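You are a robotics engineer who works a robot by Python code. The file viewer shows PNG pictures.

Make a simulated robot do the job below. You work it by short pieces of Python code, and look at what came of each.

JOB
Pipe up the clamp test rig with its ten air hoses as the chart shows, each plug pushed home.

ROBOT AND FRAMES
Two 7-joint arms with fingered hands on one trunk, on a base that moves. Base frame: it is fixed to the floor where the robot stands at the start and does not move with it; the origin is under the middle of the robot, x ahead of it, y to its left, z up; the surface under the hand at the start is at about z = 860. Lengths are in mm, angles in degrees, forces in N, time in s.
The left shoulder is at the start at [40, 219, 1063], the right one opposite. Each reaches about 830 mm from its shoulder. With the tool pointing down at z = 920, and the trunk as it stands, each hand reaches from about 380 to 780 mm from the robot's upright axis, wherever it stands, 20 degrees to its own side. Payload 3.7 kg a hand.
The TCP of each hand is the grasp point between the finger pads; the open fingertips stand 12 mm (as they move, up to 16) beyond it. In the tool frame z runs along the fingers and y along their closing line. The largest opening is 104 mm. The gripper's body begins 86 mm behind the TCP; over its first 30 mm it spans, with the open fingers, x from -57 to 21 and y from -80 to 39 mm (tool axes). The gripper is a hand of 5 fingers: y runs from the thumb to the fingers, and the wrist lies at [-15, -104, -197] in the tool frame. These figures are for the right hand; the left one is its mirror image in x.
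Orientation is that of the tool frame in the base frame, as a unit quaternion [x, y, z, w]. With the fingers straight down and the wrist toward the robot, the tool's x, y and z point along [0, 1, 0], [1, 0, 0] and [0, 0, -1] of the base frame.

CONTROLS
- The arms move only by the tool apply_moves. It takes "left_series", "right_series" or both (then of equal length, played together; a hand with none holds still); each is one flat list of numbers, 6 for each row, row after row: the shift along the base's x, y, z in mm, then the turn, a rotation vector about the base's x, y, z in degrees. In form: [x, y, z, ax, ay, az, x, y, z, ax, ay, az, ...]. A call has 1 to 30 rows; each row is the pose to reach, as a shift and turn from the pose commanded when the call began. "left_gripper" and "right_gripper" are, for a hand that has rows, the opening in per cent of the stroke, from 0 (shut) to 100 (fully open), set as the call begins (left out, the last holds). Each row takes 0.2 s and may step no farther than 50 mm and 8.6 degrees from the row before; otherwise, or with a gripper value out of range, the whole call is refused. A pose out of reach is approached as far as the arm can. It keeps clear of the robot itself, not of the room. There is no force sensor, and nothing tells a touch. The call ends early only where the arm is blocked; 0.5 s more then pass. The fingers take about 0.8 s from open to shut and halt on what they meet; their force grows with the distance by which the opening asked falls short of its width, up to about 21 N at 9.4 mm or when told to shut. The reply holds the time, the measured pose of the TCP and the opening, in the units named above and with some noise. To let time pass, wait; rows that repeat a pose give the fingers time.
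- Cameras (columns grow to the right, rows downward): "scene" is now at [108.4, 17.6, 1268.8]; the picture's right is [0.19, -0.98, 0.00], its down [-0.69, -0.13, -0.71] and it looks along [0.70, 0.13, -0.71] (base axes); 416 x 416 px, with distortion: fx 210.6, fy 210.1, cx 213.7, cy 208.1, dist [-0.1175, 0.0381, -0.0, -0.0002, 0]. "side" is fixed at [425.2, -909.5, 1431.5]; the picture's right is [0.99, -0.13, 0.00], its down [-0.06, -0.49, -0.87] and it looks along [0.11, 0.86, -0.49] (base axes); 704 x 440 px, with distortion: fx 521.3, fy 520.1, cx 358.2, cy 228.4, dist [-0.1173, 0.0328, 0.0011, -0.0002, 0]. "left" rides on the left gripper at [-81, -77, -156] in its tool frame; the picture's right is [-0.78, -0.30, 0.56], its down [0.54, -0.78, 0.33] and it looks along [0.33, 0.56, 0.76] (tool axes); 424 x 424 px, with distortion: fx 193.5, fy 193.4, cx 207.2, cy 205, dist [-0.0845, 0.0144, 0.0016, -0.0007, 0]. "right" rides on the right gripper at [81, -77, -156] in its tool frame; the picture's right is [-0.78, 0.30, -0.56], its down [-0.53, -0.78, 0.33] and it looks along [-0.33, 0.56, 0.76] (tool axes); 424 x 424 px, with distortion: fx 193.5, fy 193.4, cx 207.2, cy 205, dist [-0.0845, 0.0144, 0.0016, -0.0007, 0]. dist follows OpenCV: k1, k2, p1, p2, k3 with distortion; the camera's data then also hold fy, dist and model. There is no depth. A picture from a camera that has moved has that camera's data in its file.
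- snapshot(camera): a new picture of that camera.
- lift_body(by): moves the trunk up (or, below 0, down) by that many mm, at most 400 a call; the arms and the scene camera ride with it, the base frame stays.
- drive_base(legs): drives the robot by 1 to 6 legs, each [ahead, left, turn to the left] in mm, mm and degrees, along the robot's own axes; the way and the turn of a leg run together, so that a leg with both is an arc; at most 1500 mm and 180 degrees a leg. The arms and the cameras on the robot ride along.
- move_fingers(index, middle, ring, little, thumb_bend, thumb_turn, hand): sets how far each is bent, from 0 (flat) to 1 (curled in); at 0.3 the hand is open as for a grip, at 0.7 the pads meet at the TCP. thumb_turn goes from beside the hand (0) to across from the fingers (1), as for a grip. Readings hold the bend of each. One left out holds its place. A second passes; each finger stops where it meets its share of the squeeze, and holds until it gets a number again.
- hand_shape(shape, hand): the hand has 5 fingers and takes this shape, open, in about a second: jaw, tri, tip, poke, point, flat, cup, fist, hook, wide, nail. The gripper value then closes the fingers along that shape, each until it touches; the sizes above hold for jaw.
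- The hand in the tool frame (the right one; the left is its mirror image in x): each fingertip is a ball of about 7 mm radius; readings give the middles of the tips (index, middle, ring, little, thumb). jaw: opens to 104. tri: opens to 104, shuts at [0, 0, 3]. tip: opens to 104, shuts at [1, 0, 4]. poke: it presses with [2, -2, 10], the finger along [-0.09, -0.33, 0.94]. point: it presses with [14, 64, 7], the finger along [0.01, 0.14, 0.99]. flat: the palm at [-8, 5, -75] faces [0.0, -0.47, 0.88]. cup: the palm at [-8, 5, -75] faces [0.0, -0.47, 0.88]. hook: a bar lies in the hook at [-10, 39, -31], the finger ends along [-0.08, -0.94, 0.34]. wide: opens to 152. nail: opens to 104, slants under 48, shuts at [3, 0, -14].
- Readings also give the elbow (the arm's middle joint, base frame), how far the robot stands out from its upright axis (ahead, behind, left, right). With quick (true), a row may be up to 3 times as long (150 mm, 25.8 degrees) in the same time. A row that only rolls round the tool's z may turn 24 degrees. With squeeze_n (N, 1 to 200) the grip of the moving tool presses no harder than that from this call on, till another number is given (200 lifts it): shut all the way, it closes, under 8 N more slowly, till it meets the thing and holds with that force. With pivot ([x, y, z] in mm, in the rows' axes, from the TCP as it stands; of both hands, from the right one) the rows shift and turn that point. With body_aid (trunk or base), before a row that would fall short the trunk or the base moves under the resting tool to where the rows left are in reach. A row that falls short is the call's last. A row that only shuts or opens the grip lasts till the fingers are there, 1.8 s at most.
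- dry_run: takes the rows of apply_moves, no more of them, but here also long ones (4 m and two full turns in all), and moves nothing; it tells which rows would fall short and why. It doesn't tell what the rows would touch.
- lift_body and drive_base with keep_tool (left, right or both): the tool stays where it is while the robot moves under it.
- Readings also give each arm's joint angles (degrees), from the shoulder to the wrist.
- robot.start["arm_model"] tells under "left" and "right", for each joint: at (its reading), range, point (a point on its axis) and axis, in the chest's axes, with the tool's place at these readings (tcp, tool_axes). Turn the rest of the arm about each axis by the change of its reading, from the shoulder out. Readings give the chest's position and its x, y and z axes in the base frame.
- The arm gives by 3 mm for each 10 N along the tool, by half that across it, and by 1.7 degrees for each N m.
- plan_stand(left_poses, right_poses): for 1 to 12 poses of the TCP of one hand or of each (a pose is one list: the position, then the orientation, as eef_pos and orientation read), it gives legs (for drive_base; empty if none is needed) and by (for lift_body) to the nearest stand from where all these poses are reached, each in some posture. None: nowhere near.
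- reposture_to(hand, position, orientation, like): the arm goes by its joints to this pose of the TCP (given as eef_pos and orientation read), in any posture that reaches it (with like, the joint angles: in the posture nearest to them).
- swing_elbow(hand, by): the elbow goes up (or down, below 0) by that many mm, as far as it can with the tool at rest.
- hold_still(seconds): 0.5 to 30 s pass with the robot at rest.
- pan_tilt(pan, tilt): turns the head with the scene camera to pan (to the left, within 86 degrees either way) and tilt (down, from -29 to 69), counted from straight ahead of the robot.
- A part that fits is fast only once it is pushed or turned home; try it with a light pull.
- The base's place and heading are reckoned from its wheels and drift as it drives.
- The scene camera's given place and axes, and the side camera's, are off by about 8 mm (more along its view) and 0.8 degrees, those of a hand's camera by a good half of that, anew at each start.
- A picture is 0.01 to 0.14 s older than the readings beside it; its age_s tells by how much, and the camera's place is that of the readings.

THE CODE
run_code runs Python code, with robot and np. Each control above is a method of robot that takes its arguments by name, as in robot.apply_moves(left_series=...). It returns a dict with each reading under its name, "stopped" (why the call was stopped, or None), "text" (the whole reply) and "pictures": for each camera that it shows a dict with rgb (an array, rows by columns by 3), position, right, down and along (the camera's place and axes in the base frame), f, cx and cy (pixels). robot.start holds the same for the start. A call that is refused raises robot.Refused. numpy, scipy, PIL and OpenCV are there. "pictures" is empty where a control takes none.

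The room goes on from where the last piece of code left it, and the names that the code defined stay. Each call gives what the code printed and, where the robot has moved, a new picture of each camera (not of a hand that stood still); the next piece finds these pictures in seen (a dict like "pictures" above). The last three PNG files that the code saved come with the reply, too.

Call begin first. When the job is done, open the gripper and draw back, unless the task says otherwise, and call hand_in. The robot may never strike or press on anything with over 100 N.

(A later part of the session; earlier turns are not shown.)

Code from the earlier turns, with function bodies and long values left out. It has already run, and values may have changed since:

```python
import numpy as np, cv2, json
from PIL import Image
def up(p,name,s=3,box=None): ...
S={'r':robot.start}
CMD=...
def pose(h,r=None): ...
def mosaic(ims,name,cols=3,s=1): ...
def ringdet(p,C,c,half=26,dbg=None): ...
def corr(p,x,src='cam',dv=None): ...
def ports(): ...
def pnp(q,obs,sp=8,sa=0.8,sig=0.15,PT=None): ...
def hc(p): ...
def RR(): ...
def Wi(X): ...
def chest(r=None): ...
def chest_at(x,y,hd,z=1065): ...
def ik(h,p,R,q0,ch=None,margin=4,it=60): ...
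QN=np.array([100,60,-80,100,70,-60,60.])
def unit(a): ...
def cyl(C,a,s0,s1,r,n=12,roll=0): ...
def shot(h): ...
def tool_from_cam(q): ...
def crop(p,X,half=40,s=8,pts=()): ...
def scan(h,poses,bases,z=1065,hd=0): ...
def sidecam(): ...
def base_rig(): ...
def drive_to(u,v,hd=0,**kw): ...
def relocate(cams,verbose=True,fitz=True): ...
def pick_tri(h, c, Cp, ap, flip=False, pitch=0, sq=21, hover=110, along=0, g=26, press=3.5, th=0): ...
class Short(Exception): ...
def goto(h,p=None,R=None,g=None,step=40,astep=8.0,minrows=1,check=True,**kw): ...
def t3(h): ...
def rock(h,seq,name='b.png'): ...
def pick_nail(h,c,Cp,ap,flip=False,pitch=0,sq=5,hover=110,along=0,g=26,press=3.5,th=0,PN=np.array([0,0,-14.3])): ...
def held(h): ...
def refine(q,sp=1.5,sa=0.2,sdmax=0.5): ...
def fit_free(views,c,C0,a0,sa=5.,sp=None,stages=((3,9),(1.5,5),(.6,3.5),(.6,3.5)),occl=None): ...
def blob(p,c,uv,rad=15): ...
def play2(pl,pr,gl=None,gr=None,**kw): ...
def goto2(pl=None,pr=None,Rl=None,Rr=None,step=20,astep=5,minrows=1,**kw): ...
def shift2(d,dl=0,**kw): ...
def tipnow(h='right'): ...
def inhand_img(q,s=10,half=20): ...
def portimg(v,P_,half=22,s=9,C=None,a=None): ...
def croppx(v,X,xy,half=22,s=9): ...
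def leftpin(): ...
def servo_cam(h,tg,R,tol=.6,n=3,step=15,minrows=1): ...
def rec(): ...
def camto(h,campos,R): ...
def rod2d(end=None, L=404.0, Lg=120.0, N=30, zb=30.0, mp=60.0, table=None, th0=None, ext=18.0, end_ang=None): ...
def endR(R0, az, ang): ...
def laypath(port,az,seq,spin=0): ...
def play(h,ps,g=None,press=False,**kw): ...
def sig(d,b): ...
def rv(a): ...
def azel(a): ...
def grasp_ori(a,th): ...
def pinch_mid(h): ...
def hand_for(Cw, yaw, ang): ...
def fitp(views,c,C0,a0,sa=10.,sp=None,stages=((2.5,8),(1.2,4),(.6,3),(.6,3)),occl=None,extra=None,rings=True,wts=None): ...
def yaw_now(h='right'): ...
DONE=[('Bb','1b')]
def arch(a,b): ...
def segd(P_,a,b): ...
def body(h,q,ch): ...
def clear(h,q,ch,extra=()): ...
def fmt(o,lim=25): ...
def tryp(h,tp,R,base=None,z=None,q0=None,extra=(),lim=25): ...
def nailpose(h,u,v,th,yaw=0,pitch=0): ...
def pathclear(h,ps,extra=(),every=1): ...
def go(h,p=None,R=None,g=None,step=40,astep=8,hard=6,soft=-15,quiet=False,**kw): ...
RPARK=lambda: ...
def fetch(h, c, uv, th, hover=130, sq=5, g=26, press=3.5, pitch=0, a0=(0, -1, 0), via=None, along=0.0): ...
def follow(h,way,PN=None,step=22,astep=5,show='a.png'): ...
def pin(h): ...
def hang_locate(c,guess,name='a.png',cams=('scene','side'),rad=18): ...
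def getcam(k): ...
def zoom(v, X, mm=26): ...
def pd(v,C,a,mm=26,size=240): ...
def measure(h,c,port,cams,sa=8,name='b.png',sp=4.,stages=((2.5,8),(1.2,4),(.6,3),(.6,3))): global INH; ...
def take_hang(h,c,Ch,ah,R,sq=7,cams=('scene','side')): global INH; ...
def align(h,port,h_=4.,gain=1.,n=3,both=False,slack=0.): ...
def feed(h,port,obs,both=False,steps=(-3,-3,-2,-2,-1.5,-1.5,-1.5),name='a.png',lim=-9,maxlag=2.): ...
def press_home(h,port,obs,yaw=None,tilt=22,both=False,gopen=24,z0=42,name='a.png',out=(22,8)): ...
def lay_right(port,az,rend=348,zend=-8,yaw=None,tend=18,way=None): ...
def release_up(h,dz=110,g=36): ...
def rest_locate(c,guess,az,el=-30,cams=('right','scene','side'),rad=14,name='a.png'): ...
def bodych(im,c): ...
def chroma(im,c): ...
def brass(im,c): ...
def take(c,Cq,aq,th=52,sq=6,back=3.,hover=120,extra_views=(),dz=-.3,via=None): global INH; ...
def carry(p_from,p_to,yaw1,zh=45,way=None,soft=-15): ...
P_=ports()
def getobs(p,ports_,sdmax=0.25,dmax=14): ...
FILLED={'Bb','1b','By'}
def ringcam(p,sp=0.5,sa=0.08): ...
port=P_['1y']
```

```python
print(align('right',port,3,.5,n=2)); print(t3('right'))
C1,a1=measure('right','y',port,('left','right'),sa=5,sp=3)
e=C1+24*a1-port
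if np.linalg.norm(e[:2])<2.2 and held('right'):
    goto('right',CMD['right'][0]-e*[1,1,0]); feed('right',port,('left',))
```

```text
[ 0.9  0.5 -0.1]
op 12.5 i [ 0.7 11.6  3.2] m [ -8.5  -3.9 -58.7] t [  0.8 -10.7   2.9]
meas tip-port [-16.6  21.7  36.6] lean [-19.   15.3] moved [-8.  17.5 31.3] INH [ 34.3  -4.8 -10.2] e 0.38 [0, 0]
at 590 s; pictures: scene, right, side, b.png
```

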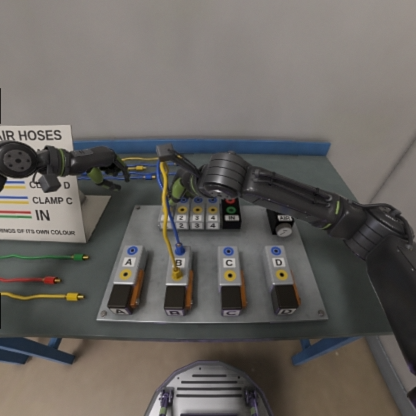

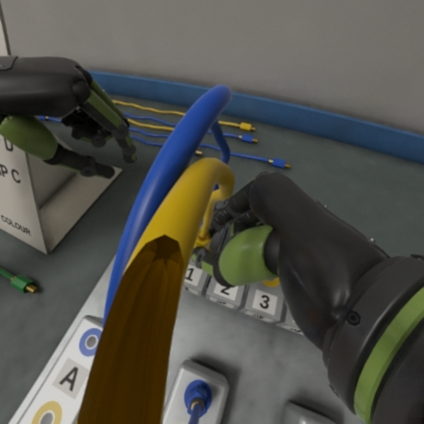

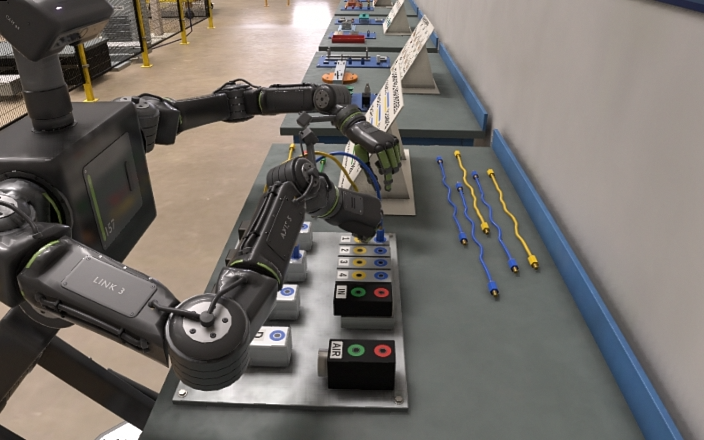

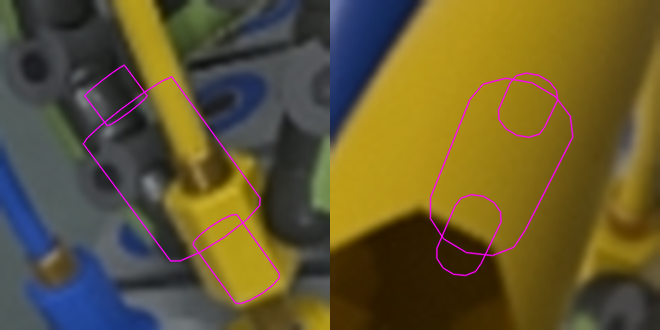

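```python
import inspect
names=[k for k,v in globals().items() if inspect.isfunction(v)]
port=ports()['1y']
INH=(np.array([1.7,2.4,5.1]), pose('right')[1].inv().apply(RR().apply(unit([-0.008,0.067,-1]))))
q=getcam('right'); t,R=tool_from_cam(q); C=t+R.apply(INH[0]); a=R.apply(INH[1])
print(q.get('fit'),rv(C+24*a-port), t3('right'), Wi(t), Wi(pose('right')[0]))
vl=getcam('left'); vs=getcam('scene'); vd=getcam('side')
mosaic([pd(v,C,a,40,400) for v in (q,vl,vs,vd)],'a.png',2)
up(vl,'b.png',2); up(vs,'c.png',2)
```

```text
None [-0.8 -0.6  3. ] op 12.5 i [ 0.7 11.6  3.2] m [ -8.5  -3.9 -58.7] t [  0.8 -10.7   2.9] [-40.8  -6.7  30.2] [-41.5  -7.1  30.2]
at 590 s; pictures: a.png, b.png, c.png
```

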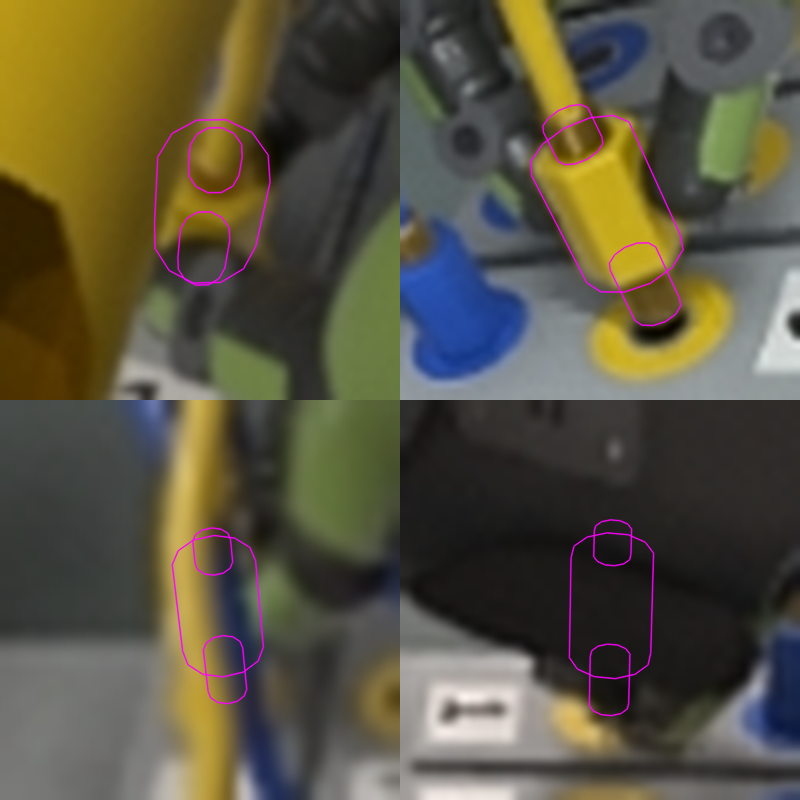

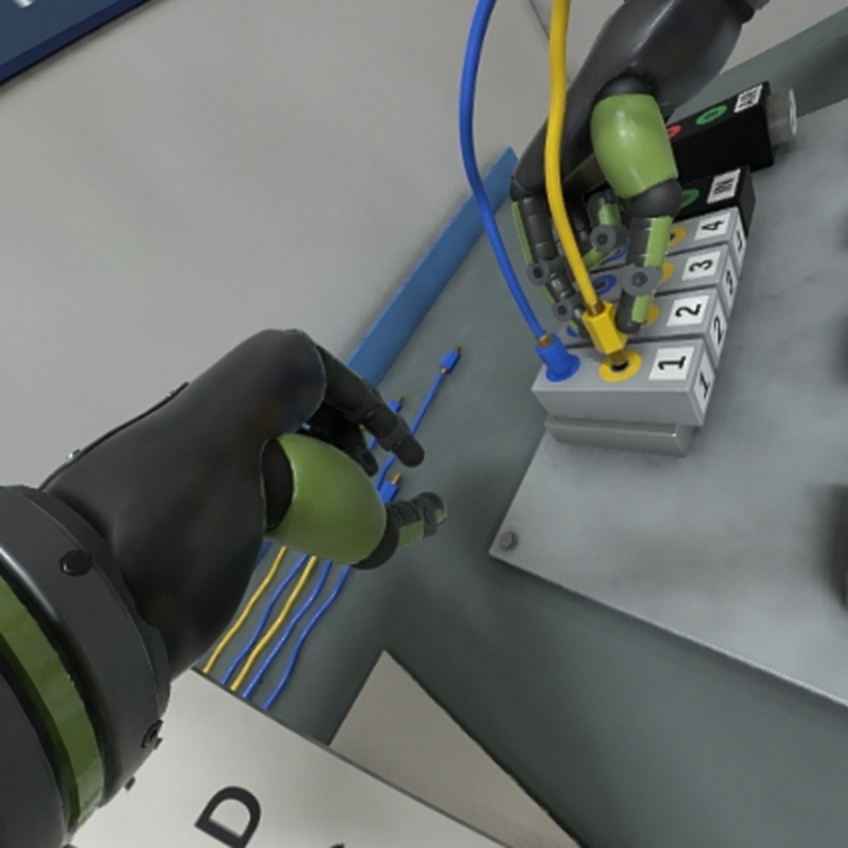

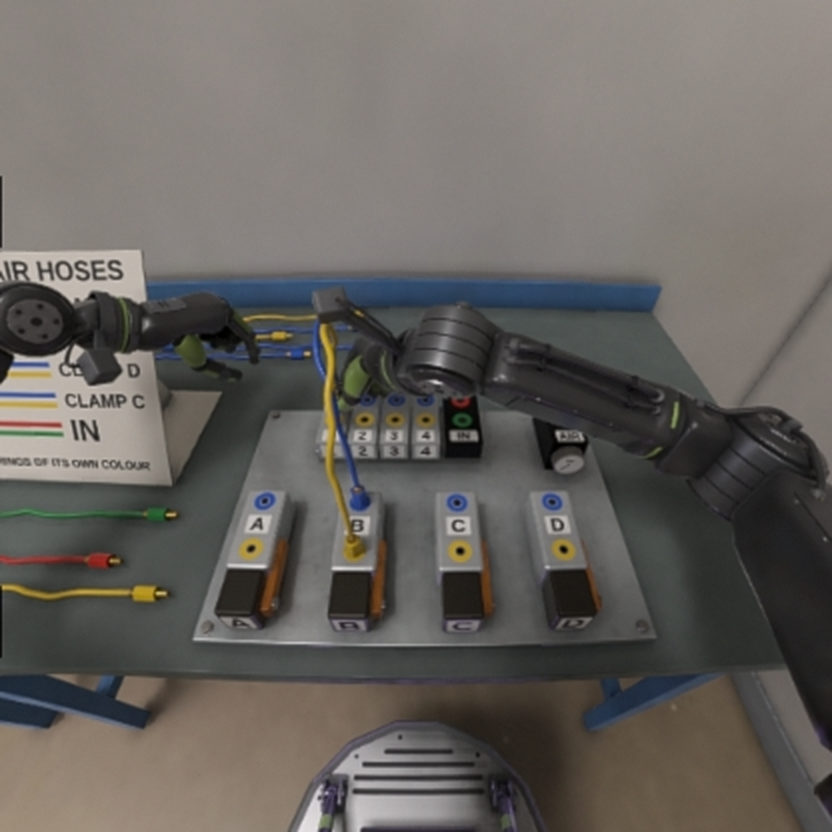

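```python
INH0=(INH[0].copy(),INH[1].copy())
C1,a1=measure('right','y',port,('left',),sa=3,sp=1.2,stages=((1.2,4),(.6,3),(.6,3)))
vl=getcam('left'); print(vl['fit'], Wi(vl['position']))
im=crop(vl,port+[0,0,10],20,20,pts=[port]); Image.fromarray(im).save('a.png')
```

```text
meas tip-port [-1.4 -2.2  3.2] lean [-0.7  2.5] moved [-0.5 -1.1  0.2] INH [1.  1.8 4.3] e 0.113 [0]
Traceback (most recent call last):
  File "code93", line 3, in <module>
    vl=getcam('left'); print(vl['fit'], Wi(vl['position']))
                             ~~^^^^^^^
KeyError: 'fit'
at 590 s; pictures: b.png
```

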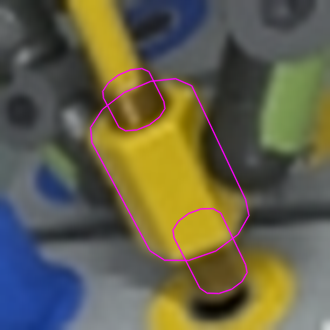

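```python
vl=getcam('left'); print(vl.get('fit'), Wi(vl['position']))
P_=ports()
im=crop(vl,port+[0,0,0],40,12,pts=[P_[k] for k in ['1y','2y','2b','3y','3b','4y','INg']]); Image.fromarray(im).save('a.png')
```

```text
None [-143.7  152.3  169.2]
at 590 s; pictures: a.png
```

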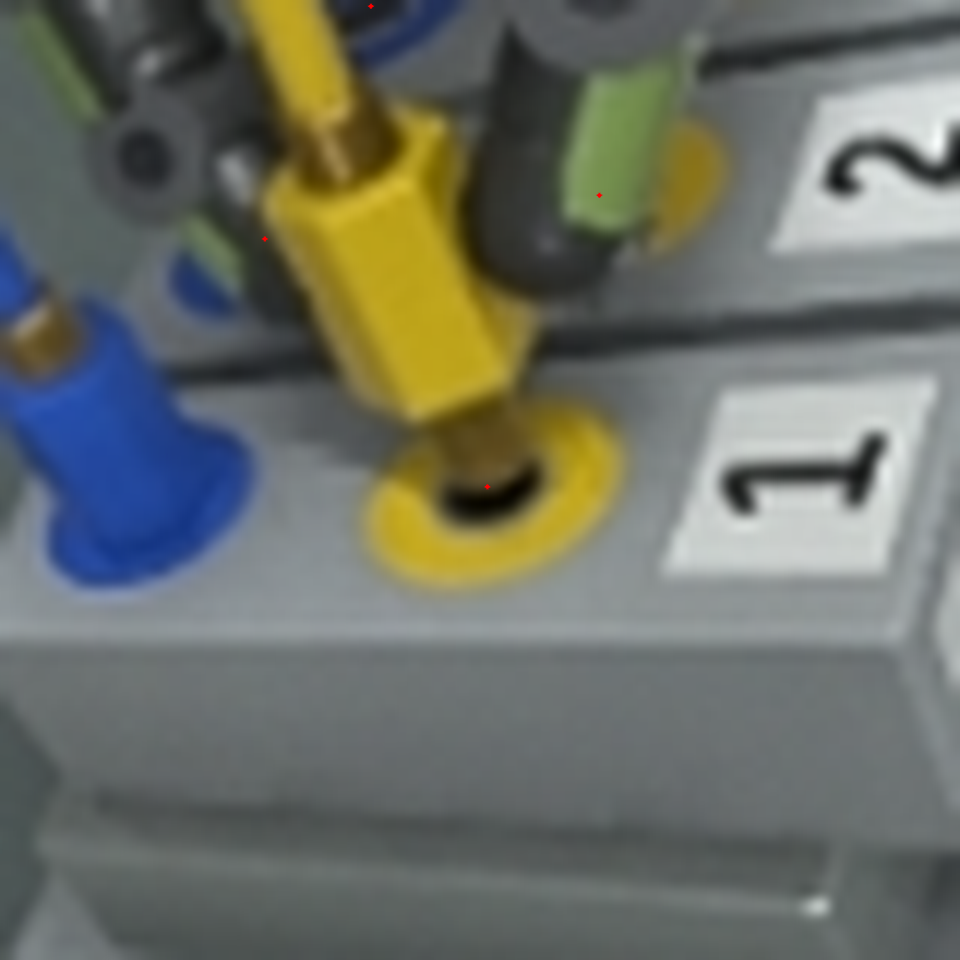

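```python
INH=((INH[0]+INH0[0])/2, unit(INH[1]+INH0[1]))
print(align('right',port,2.0,0.0))
print(feed('right',port,('left',)))
```

```text
[-0.5  0.6 -0.4]
feed: [ 0.2 -0.   0.3] lag 0.9 d 21 | [ 0.1 -0.3 -2.7] lag 0.8 d 21 | [ 0.2 -0.9 -3.1] lag 2.4 d 21
(array([ 0.1, -1. , -3.1]), np.float64(2.448573938587515))
at 594 s; pictures: scene, right, side, a.png
```

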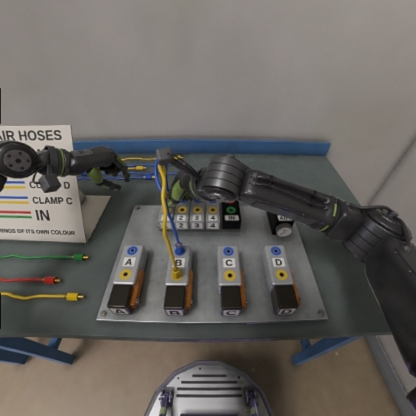

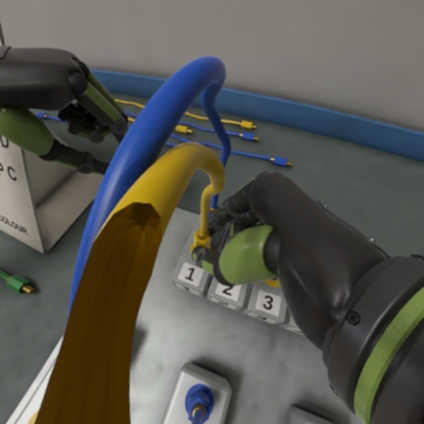

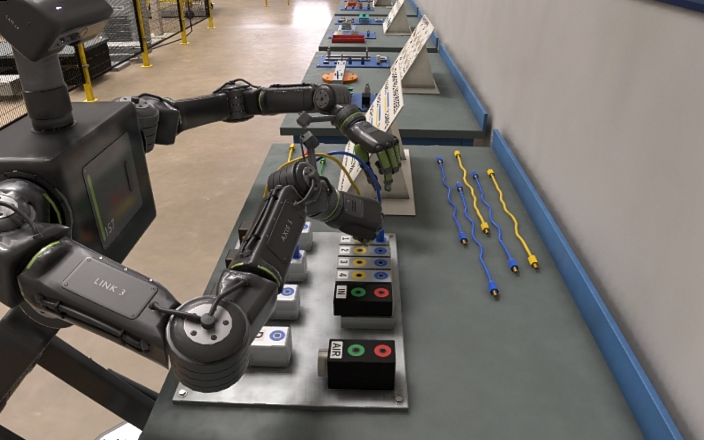

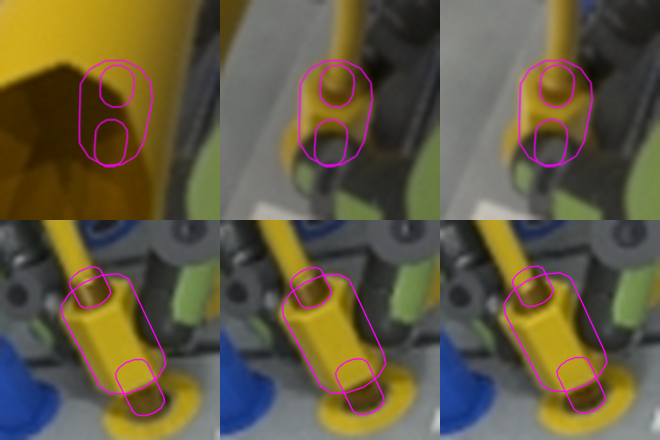

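```python
print(t3('right'))
INH0=(INH[0].copy(),INH[1].copy())
C1,a1=measure('right','y',port,('left','right'),sa=5,sp=2,stages=((1.2,4),(.6,3),(.6,3)))
vl=getcam('left'); vr=getcam('right')
mosaic([crop(vl,port+[0,0,10],30,10,pts=[port]),crop(vr,port+[0,0,20],30,10,pts=[port])],'a.png',2)
```

```text
op 10.0 i [ 1.3 11.6  4.1] m [ -8.5  -3.9 -58.7] t [ 1.1 -9.6  3. ]
meas tip-port [ 2.8 -5.5 -3.5] lean [ 2.6 -6.7] moved [ 1.3 -0.4 -0.6] INH [0.7 3.4 4.9] e 0.141 [0, 0]
at 594 s; pictures: b.png, a.png
```

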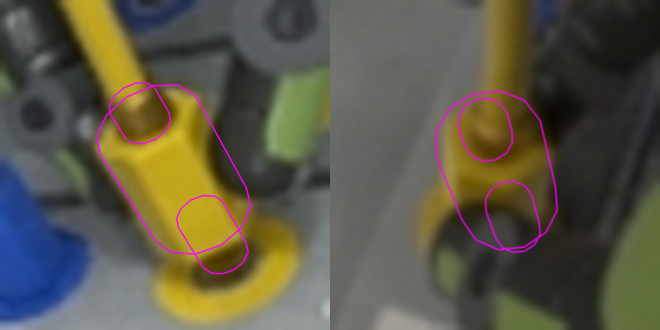

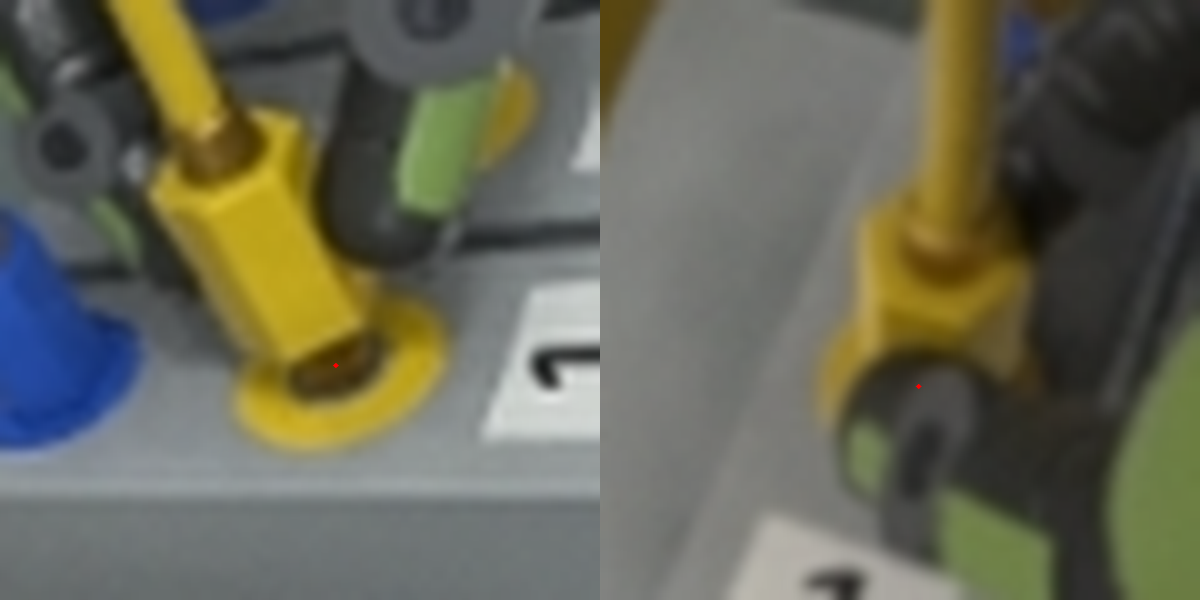

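```python
INH=INH0
q=getcam('right'); t,R=tool_from_cam(q); vl=getcam('left')
up_=np.array([0,0,-1.]); Cu=port+[0,0,24-3.5]
ext=lambda C,a:((C+a*((port[2]-1-C[2])/a[2]))-port)[:2]/.15
T=t+R.apply(q['tips']); occ=[[cyl(T[k],R.apply(d),-8,35,9,8) for k,d in((0,[0,.6,-.8]),(4,[0,-.42,-.9])) if np.linalg.norm(T[k]-v['position'])<np.linalg.norm(Cu-v['position'])+6] for v in(vl,q)]
C1,a1,e=fitp([vl,q],'y',Cu,up_,sa=6,occl=occ,extra=ext,stages=((1.2,4),(.6,3),(.6,3)))
print(rv(C1-port),rv(a1)*57.3,e,'tips',rv(T[0]-port),rv(T[4]-port))
mosaic([pd(vl,Cu,up_,30,440),pd(q,Cu,up_,30,440),pd(vl,C1,a1,30,440),pd(q,C1,a1,30,440)],'a.png',2)
```

```text
[ 0.9 -1.4 20.4] [ -2.3   3.6 -57.1] 0.1462280939345486 tips [ 9.9 -2.3 21.3] [-11.2  -4.1  22.1]
at 594 s; pictures: a.png
```

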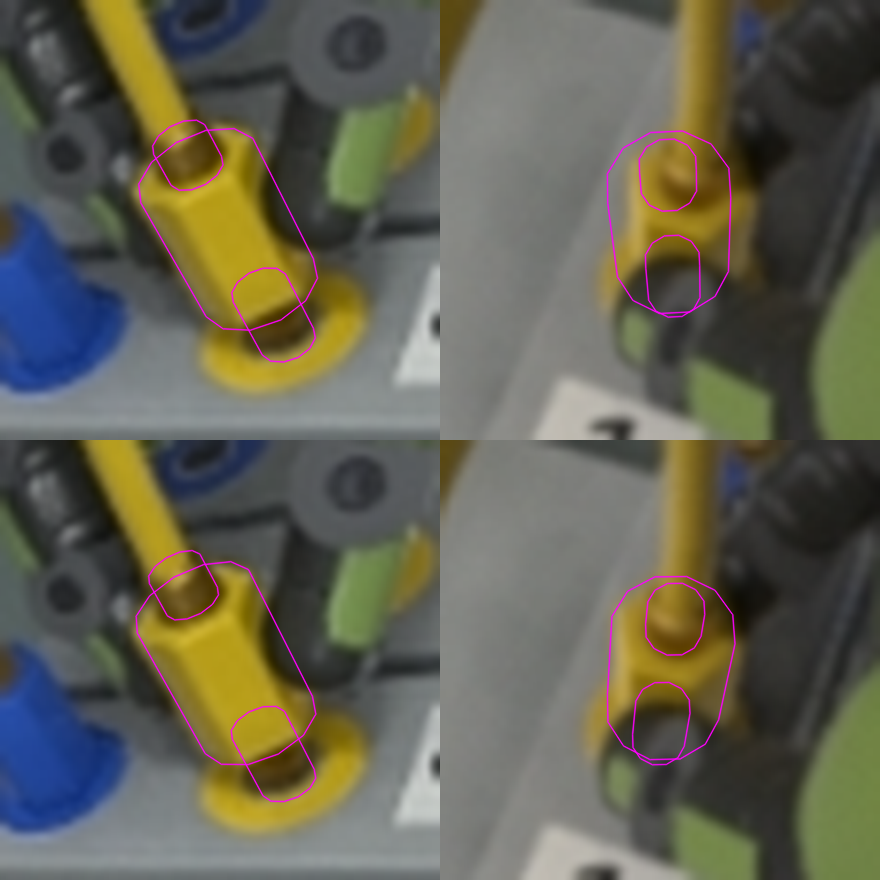

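```python
def st(h='right',obs='left'):
    q=getcam(h); t,R=tool_from_cam(q); T=t+R.apply(q['tips'])
    print('tips',rv(T[0]-port),rv(T[4]-port),'d',np.linalg.norm(T[0]-T[4]).round(1),'lag',rv(t-CMD[h][0]))
    return np.vstack([pd(getcam(obs),Cu,up_,30,300),pd(q,Cu,up_,30,300)])
ims=[st()]
goto(h:='right',CMD['right'][0]+RR().apply([-0.4,2.0,0]),press=True); ims.append(st())
goto('right',CMD['right'][0]+RR().apply([0,0.5,-1.5]),press=True); ims.append(st())
mosaic(ims,'a.png',3)
```

```text
tips [ 9.9 -2.3 21.3] [-11.2  -4.1  22.1] d 21.2 lag [ 0.4 -2.2  2.3]
tips [10.1  1.  20.3] [-11.   -0.8  21.1] d 21.2 lag [ 1.  -1.   1.2]
tips [10.5  1.1 19.9] [-10.7  -0.7  20.6] d 21.2 lag [ 1.4 -1.3  2.3]
at 595 s; pictures: scene, side, a.png
```

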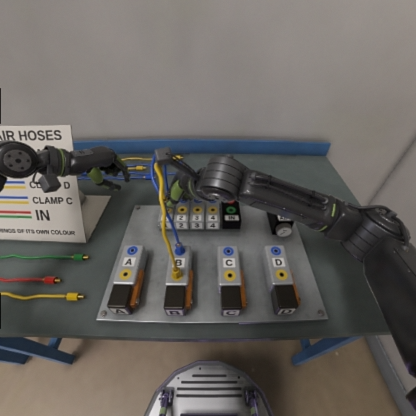

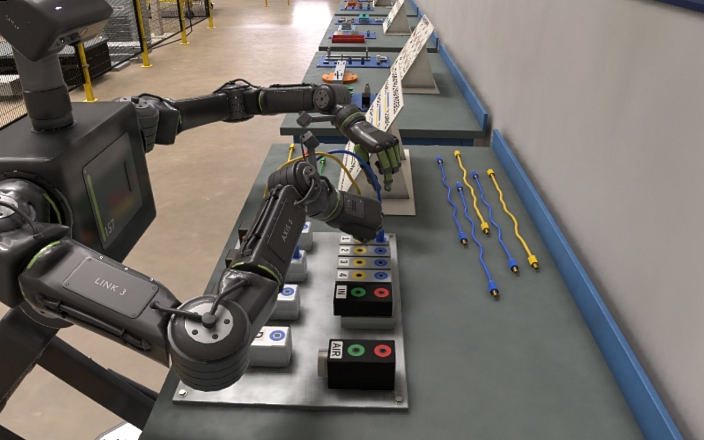

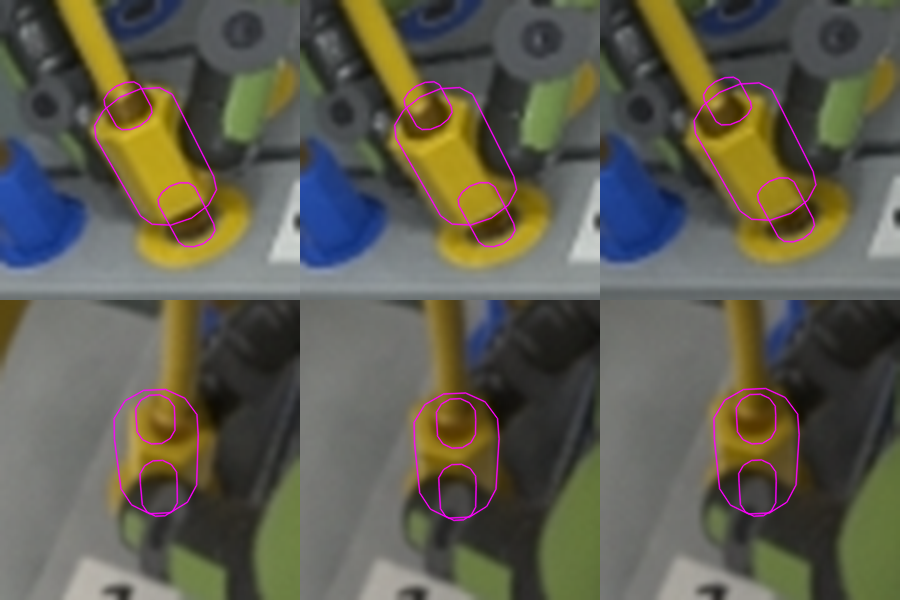

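```python
goto('right',CMD['right'][0]+RR().apply([-1.5,-0.7,0]),press=True); ims=[st()]
goto('right',CMD['right'][0]+RR().apply([0,0,-1.2]),press=True); ims.append(st())
mosaic(ims,'a.png',3)
```

```text
tips [ 8.5  2.3 19.6] [-12.6   0.5  20.4] d 21.2 lag [0.9 0.6 2. ]
tips [ 8.3  1.3 20.1] [-12.9  -0.5  20.8] d 21.2 lag [ 0.7 -0.5  3.7]
at 596 s; pictures: scene, side, a.png
```

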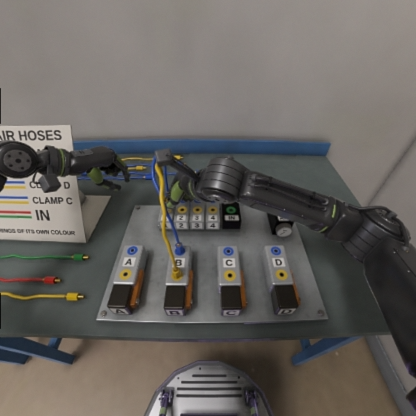

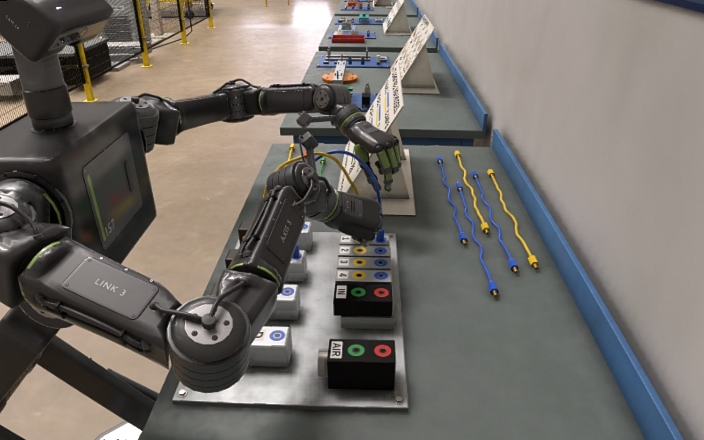

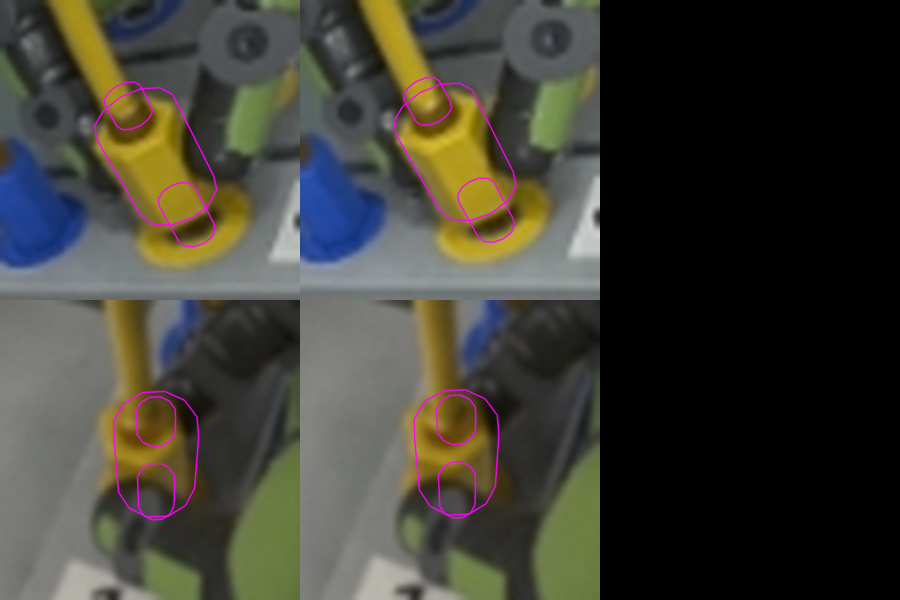

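```python
goto('right',CMD['right'][0]+RR().apply([0.3,-1.2,1.5]),press=True); ims=[st()]
vl=getcam('left'); P_=ports()
def depth(v,k,z0=18):
    p=ports()[k]; ext=lambda C,a:np.r_[((C+a*((p[2]-1-C[2])/a[2]))-p)[:2]/.1]
    C,a,e=fitp([v],k[-1],p+[0,0,z0],[0,0,-1.],sa=2,extra=ext,stages=((1.2,4),(.6,3),(.6,3))); print(k,'centre',rv(C-p),'lean',rv(a)[:2]*57.3,round(e,3)); return C,a
Cb_,ab_=depth(vl,'1b',12); Cy_,ay_=depth(vl,'1y',19)
mosaic([pd(vl,Cb_,ab_,30,440),pd(vl,Cy_,ay_,30,440)],'a.png',2)
q=getcam('right'); t,R=tool_from_cam(q); print(np.round(Wi(t+R.apply(q['tips'])),1)); print(Wi(t),clear('right',S['r']['right_joint angles'],chest()))
mosaic([crop(vl,port+RR().apply([10,-40,30]),70,6)],'b.png',1)
```

```text
tips [ 8.2 -0.  17.4] [-12.9  -1.8  18.2] d 21.2 lag [ 0.3 -0.5 -0.5]
1b centre [-8.   8.2 21.4] lean [ 18.3 -18.6] 0.301
1y centre [ 0.1 -0.4 17.6] lean [-0.1  1.2] 0.152
[[-29.7  -0.   17.4]
 [-43.2 -45.   63. ]
 [-43.7 -61.8  59. ]
 [-43.8 -75.7  56.2]
 [-50.8  -1.8  18.2]]
[-41.1  -4.   20. ] {'chart': (np.float64(222.7435436585459), 'thumb'), 'blk': (np.float64(23.866951662107397), 'knuck'), 'Bb1b': (np.float64(11.855556380235306), 'cam'), 'table': (np.float64(87.76493842372915), 'knuck')}
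at 597 s; pictures: scene, side, a.png, b.png
```

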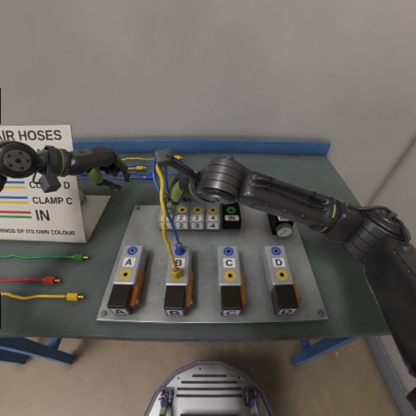

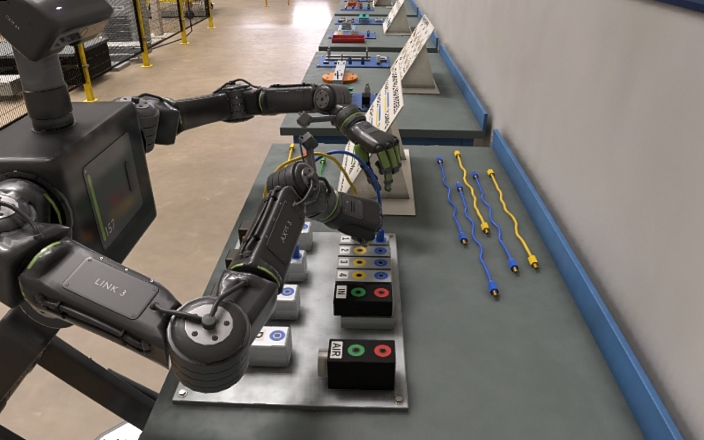

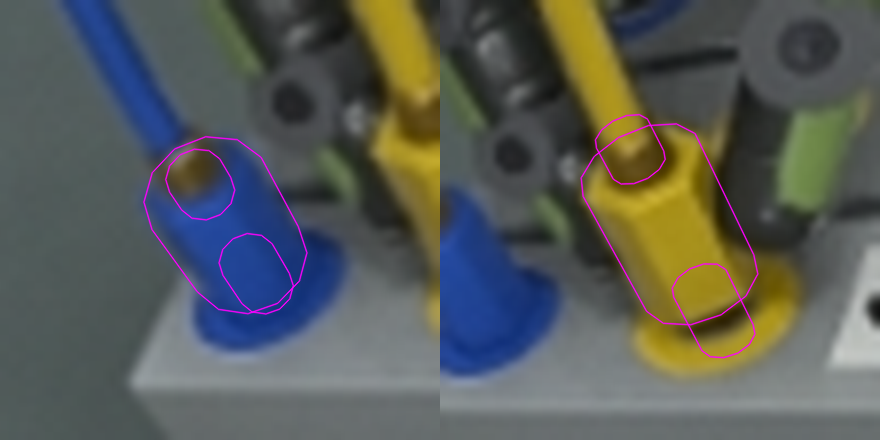

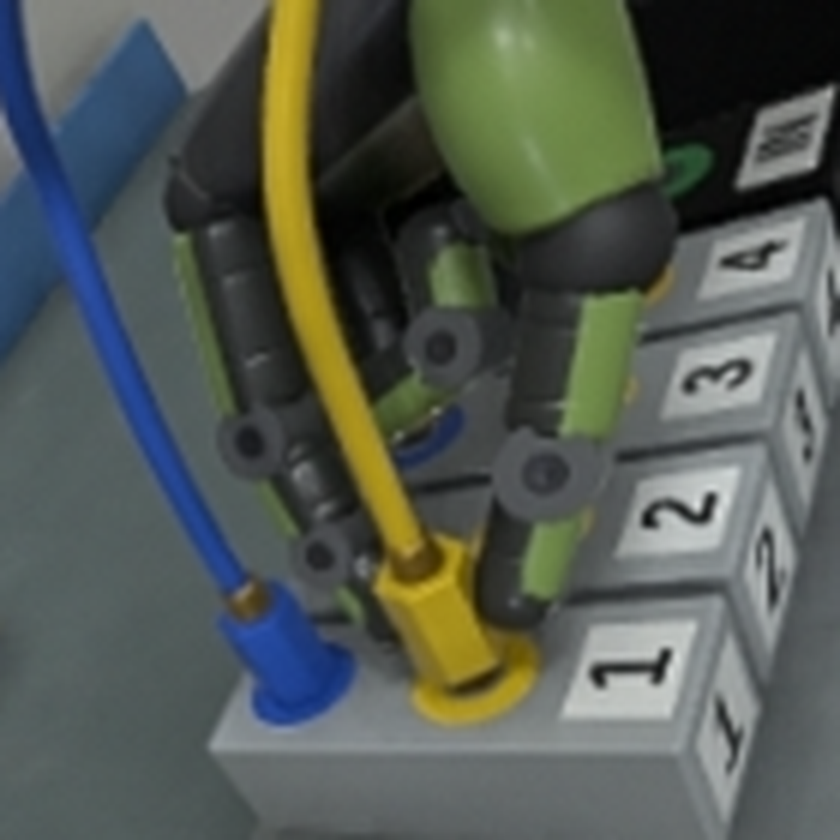

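```python
ims=[]
for k in range(2):
    goto('right',CMD['right'][0]+RR().apply([0.2,-0.3,-1.3]),press=True); ims.append(st())
mosaic(ims,'a.png',3)
```

```text
tips [ 8.3 -0.2 18.1] [-12.9  -2.   18.8] d 21.2 lag [ 0.2 -0.4  1.4]
tips [ 8.5 -0.4 17.6] [-12.7  -2.2  18.4] d 21.2 lag [ 0.2 -0.4  2.3]
at 597 s; pictures: scene, side, a.png
```

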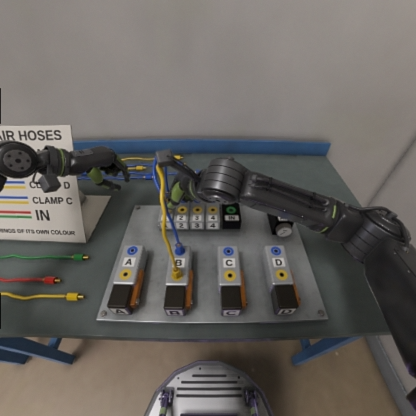

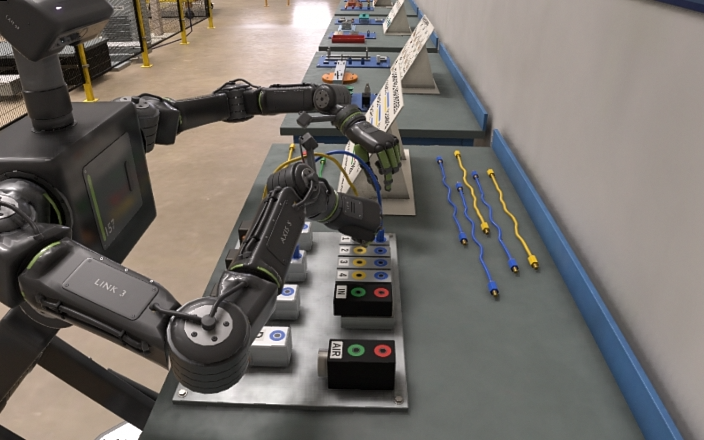

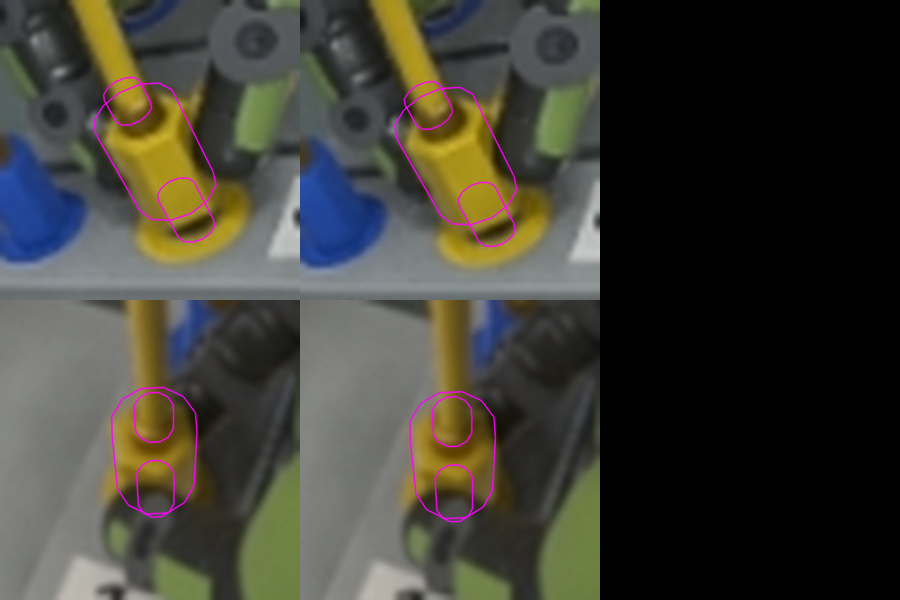

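```python
press_home('right',port,'left',yaw=-2,tilt=32,gopen=22)
```

```text
press [(41.4, 2.2), (40.7, 4.6), (39.3, 6.1), (37.9, 6.7), (35.1, 5.9), (34.5, 7.3), (34.0, 8.8), (33.6, 10.4)] op 0.2 i [1.6 5.6 5.1] m [ -8.2  -2.6 -55.5] t [ 2.4 -9.7  3.7]
at 612 s; pictures: scene, right, side, a.png
```

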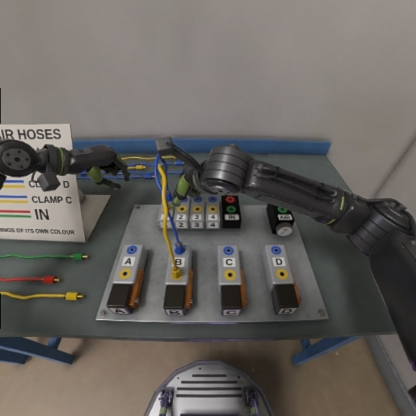

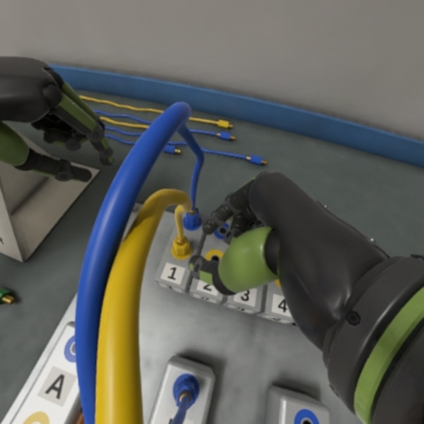

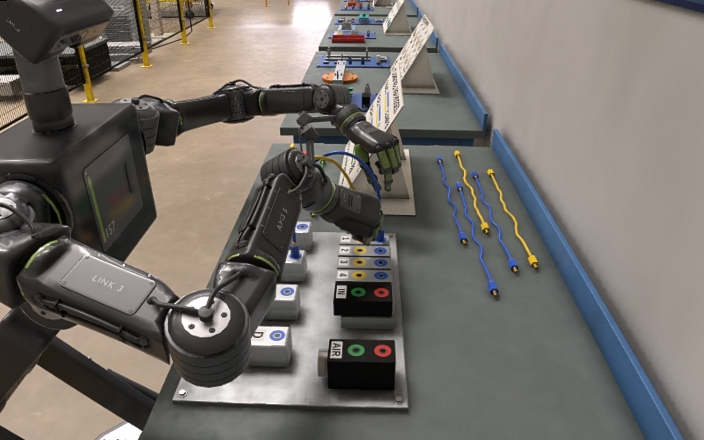

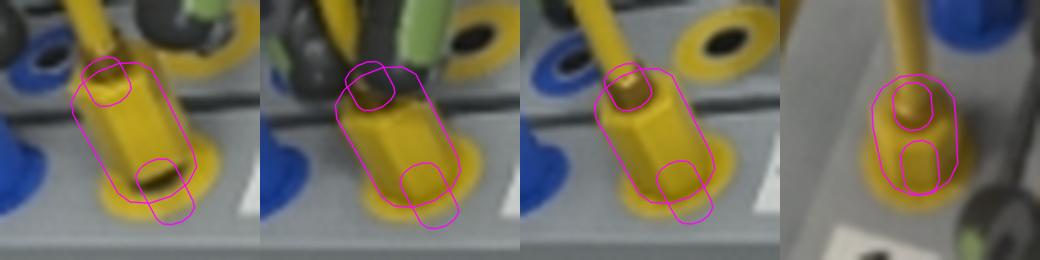

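```python
FILLED.add('1y'); DONE.append(('By','1y'))
go('right',CMD['right'][0]+RR().apply([0,-90,40]),soft=-40)
go('right',*RPARK())
r=S['r']; print({k:v for k,v in r.items() if k not in('pictures','text')})
print(r['text'][:2500])
am=robot.start['arm_model']['right']; print(am)
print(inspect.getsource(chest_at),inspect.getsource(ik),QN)
```

```text
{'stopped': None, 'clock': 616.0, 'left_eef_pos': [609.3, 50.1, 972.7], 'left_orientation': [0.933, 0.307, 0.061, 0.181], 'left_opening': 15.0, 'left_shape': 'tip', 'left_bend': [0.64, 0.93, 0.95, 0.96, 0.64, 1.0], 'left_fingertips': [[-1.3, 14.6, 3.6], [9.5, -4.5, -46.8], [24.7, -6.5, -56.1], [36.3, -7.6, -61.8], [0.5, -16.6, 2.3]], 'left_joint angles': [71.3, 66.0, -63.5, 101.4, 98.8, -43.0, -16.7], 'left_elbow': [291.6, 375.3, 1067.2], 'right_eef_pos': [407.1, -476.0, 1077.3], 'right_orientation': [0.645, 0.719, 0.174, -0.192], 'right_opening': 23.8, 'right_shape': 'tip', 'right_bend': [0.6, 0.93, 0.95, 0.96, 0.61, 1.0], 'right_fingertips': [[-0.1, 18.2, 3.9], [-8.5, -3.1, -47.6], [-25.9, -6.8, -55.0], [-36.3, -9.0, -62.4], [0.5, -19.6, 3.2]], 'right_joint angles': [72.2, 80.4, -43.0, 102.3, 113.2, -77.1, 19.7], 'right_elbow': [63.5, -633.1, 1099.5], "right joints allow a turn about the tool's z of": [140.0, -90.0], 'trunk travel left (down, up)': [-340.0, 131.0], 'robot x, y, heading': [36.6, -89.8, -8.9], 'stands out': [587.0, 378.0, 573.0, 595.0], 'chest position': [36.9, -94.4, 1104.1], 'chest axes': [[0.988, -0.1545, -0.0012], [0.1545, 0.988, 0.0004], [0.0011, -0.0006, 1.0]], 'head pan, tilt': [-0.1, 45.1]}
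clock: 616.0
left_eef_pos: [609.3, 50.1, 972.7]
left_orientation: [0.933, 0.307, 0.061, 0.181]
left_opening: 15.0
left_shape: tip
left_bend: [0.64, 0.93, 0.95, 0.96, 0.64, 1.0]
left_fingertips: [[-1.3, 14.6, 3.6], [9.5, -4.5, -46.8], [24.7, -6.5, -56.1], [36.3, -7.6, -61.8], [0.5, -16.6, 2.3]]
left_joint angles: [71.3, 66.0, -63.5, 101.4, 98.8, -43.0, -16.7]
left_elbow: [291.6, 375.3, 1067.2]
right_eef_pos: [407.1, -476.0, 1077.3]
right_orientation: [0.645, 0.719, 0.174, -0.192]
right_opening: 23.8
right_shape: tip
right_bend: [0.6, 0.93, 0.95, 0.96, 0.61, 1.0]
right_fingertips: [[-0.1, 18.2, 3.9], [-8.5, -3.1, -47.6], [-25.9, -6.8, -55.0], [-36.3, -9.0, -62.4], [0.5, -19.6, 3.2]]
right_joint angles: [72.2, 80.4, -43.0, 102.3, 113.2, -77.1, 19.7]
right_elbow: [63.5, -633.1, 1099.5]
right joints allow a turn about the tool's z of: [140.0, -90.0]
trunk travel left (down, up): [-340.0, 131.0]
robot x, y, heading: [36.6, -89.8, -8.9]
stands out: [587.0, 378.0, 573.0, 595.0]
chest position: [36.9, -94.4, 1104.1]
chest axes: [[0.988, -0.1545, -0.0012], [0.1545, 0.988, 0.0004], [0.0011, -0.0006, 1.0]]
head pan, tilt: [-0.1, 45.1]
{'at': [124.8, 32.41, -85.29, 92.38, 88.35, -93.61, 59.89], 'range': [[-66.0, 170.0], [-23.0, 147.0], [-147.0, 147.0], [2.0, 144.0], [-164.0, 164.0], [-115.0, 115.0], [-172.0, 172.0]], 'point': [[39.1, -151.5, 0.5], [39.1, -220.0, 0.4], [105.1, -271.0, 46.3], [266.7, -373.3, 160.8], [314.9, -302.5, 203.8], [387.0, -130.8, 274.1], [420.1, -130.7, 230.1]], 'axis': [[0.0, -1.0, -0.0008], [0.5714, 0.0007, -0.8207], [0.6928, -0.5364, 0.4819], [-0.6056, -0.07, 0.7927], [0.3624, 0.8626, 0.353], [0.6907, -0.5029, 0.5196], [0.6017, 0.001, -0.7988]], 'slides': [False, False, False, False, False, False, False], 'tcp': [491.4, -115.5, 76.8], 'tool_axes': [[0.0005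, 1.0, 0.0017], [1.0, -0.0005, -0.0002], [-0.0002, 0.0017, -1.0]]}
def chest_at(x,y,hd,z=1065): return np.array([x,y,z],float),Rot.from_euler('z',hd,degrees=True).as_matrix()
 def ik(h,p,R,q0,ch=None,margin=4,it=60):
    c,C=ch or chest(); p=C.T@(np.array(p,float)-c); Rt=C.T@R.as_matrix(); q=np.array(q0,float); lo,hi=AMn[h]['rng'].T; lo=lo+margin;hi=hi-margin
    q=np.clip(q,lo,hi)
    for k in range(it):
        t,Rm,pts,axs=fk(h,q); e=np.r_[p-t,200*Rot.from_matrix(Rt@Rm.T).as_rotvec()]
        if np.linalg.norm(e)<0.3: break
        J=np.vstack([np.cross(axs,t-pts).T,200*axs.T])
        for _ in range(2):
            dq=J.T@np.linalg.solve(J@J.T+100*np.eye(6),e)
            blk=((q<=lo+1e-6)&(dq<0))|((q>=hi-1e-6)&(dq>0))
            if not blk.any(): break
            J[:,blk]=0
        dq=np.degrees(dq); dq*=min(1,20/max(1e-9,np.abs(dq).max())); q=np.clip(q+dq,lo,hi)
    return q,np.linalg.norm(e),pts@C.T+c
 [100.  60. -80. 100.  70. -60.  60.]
at 616 s; pictures: scene, right, side
```

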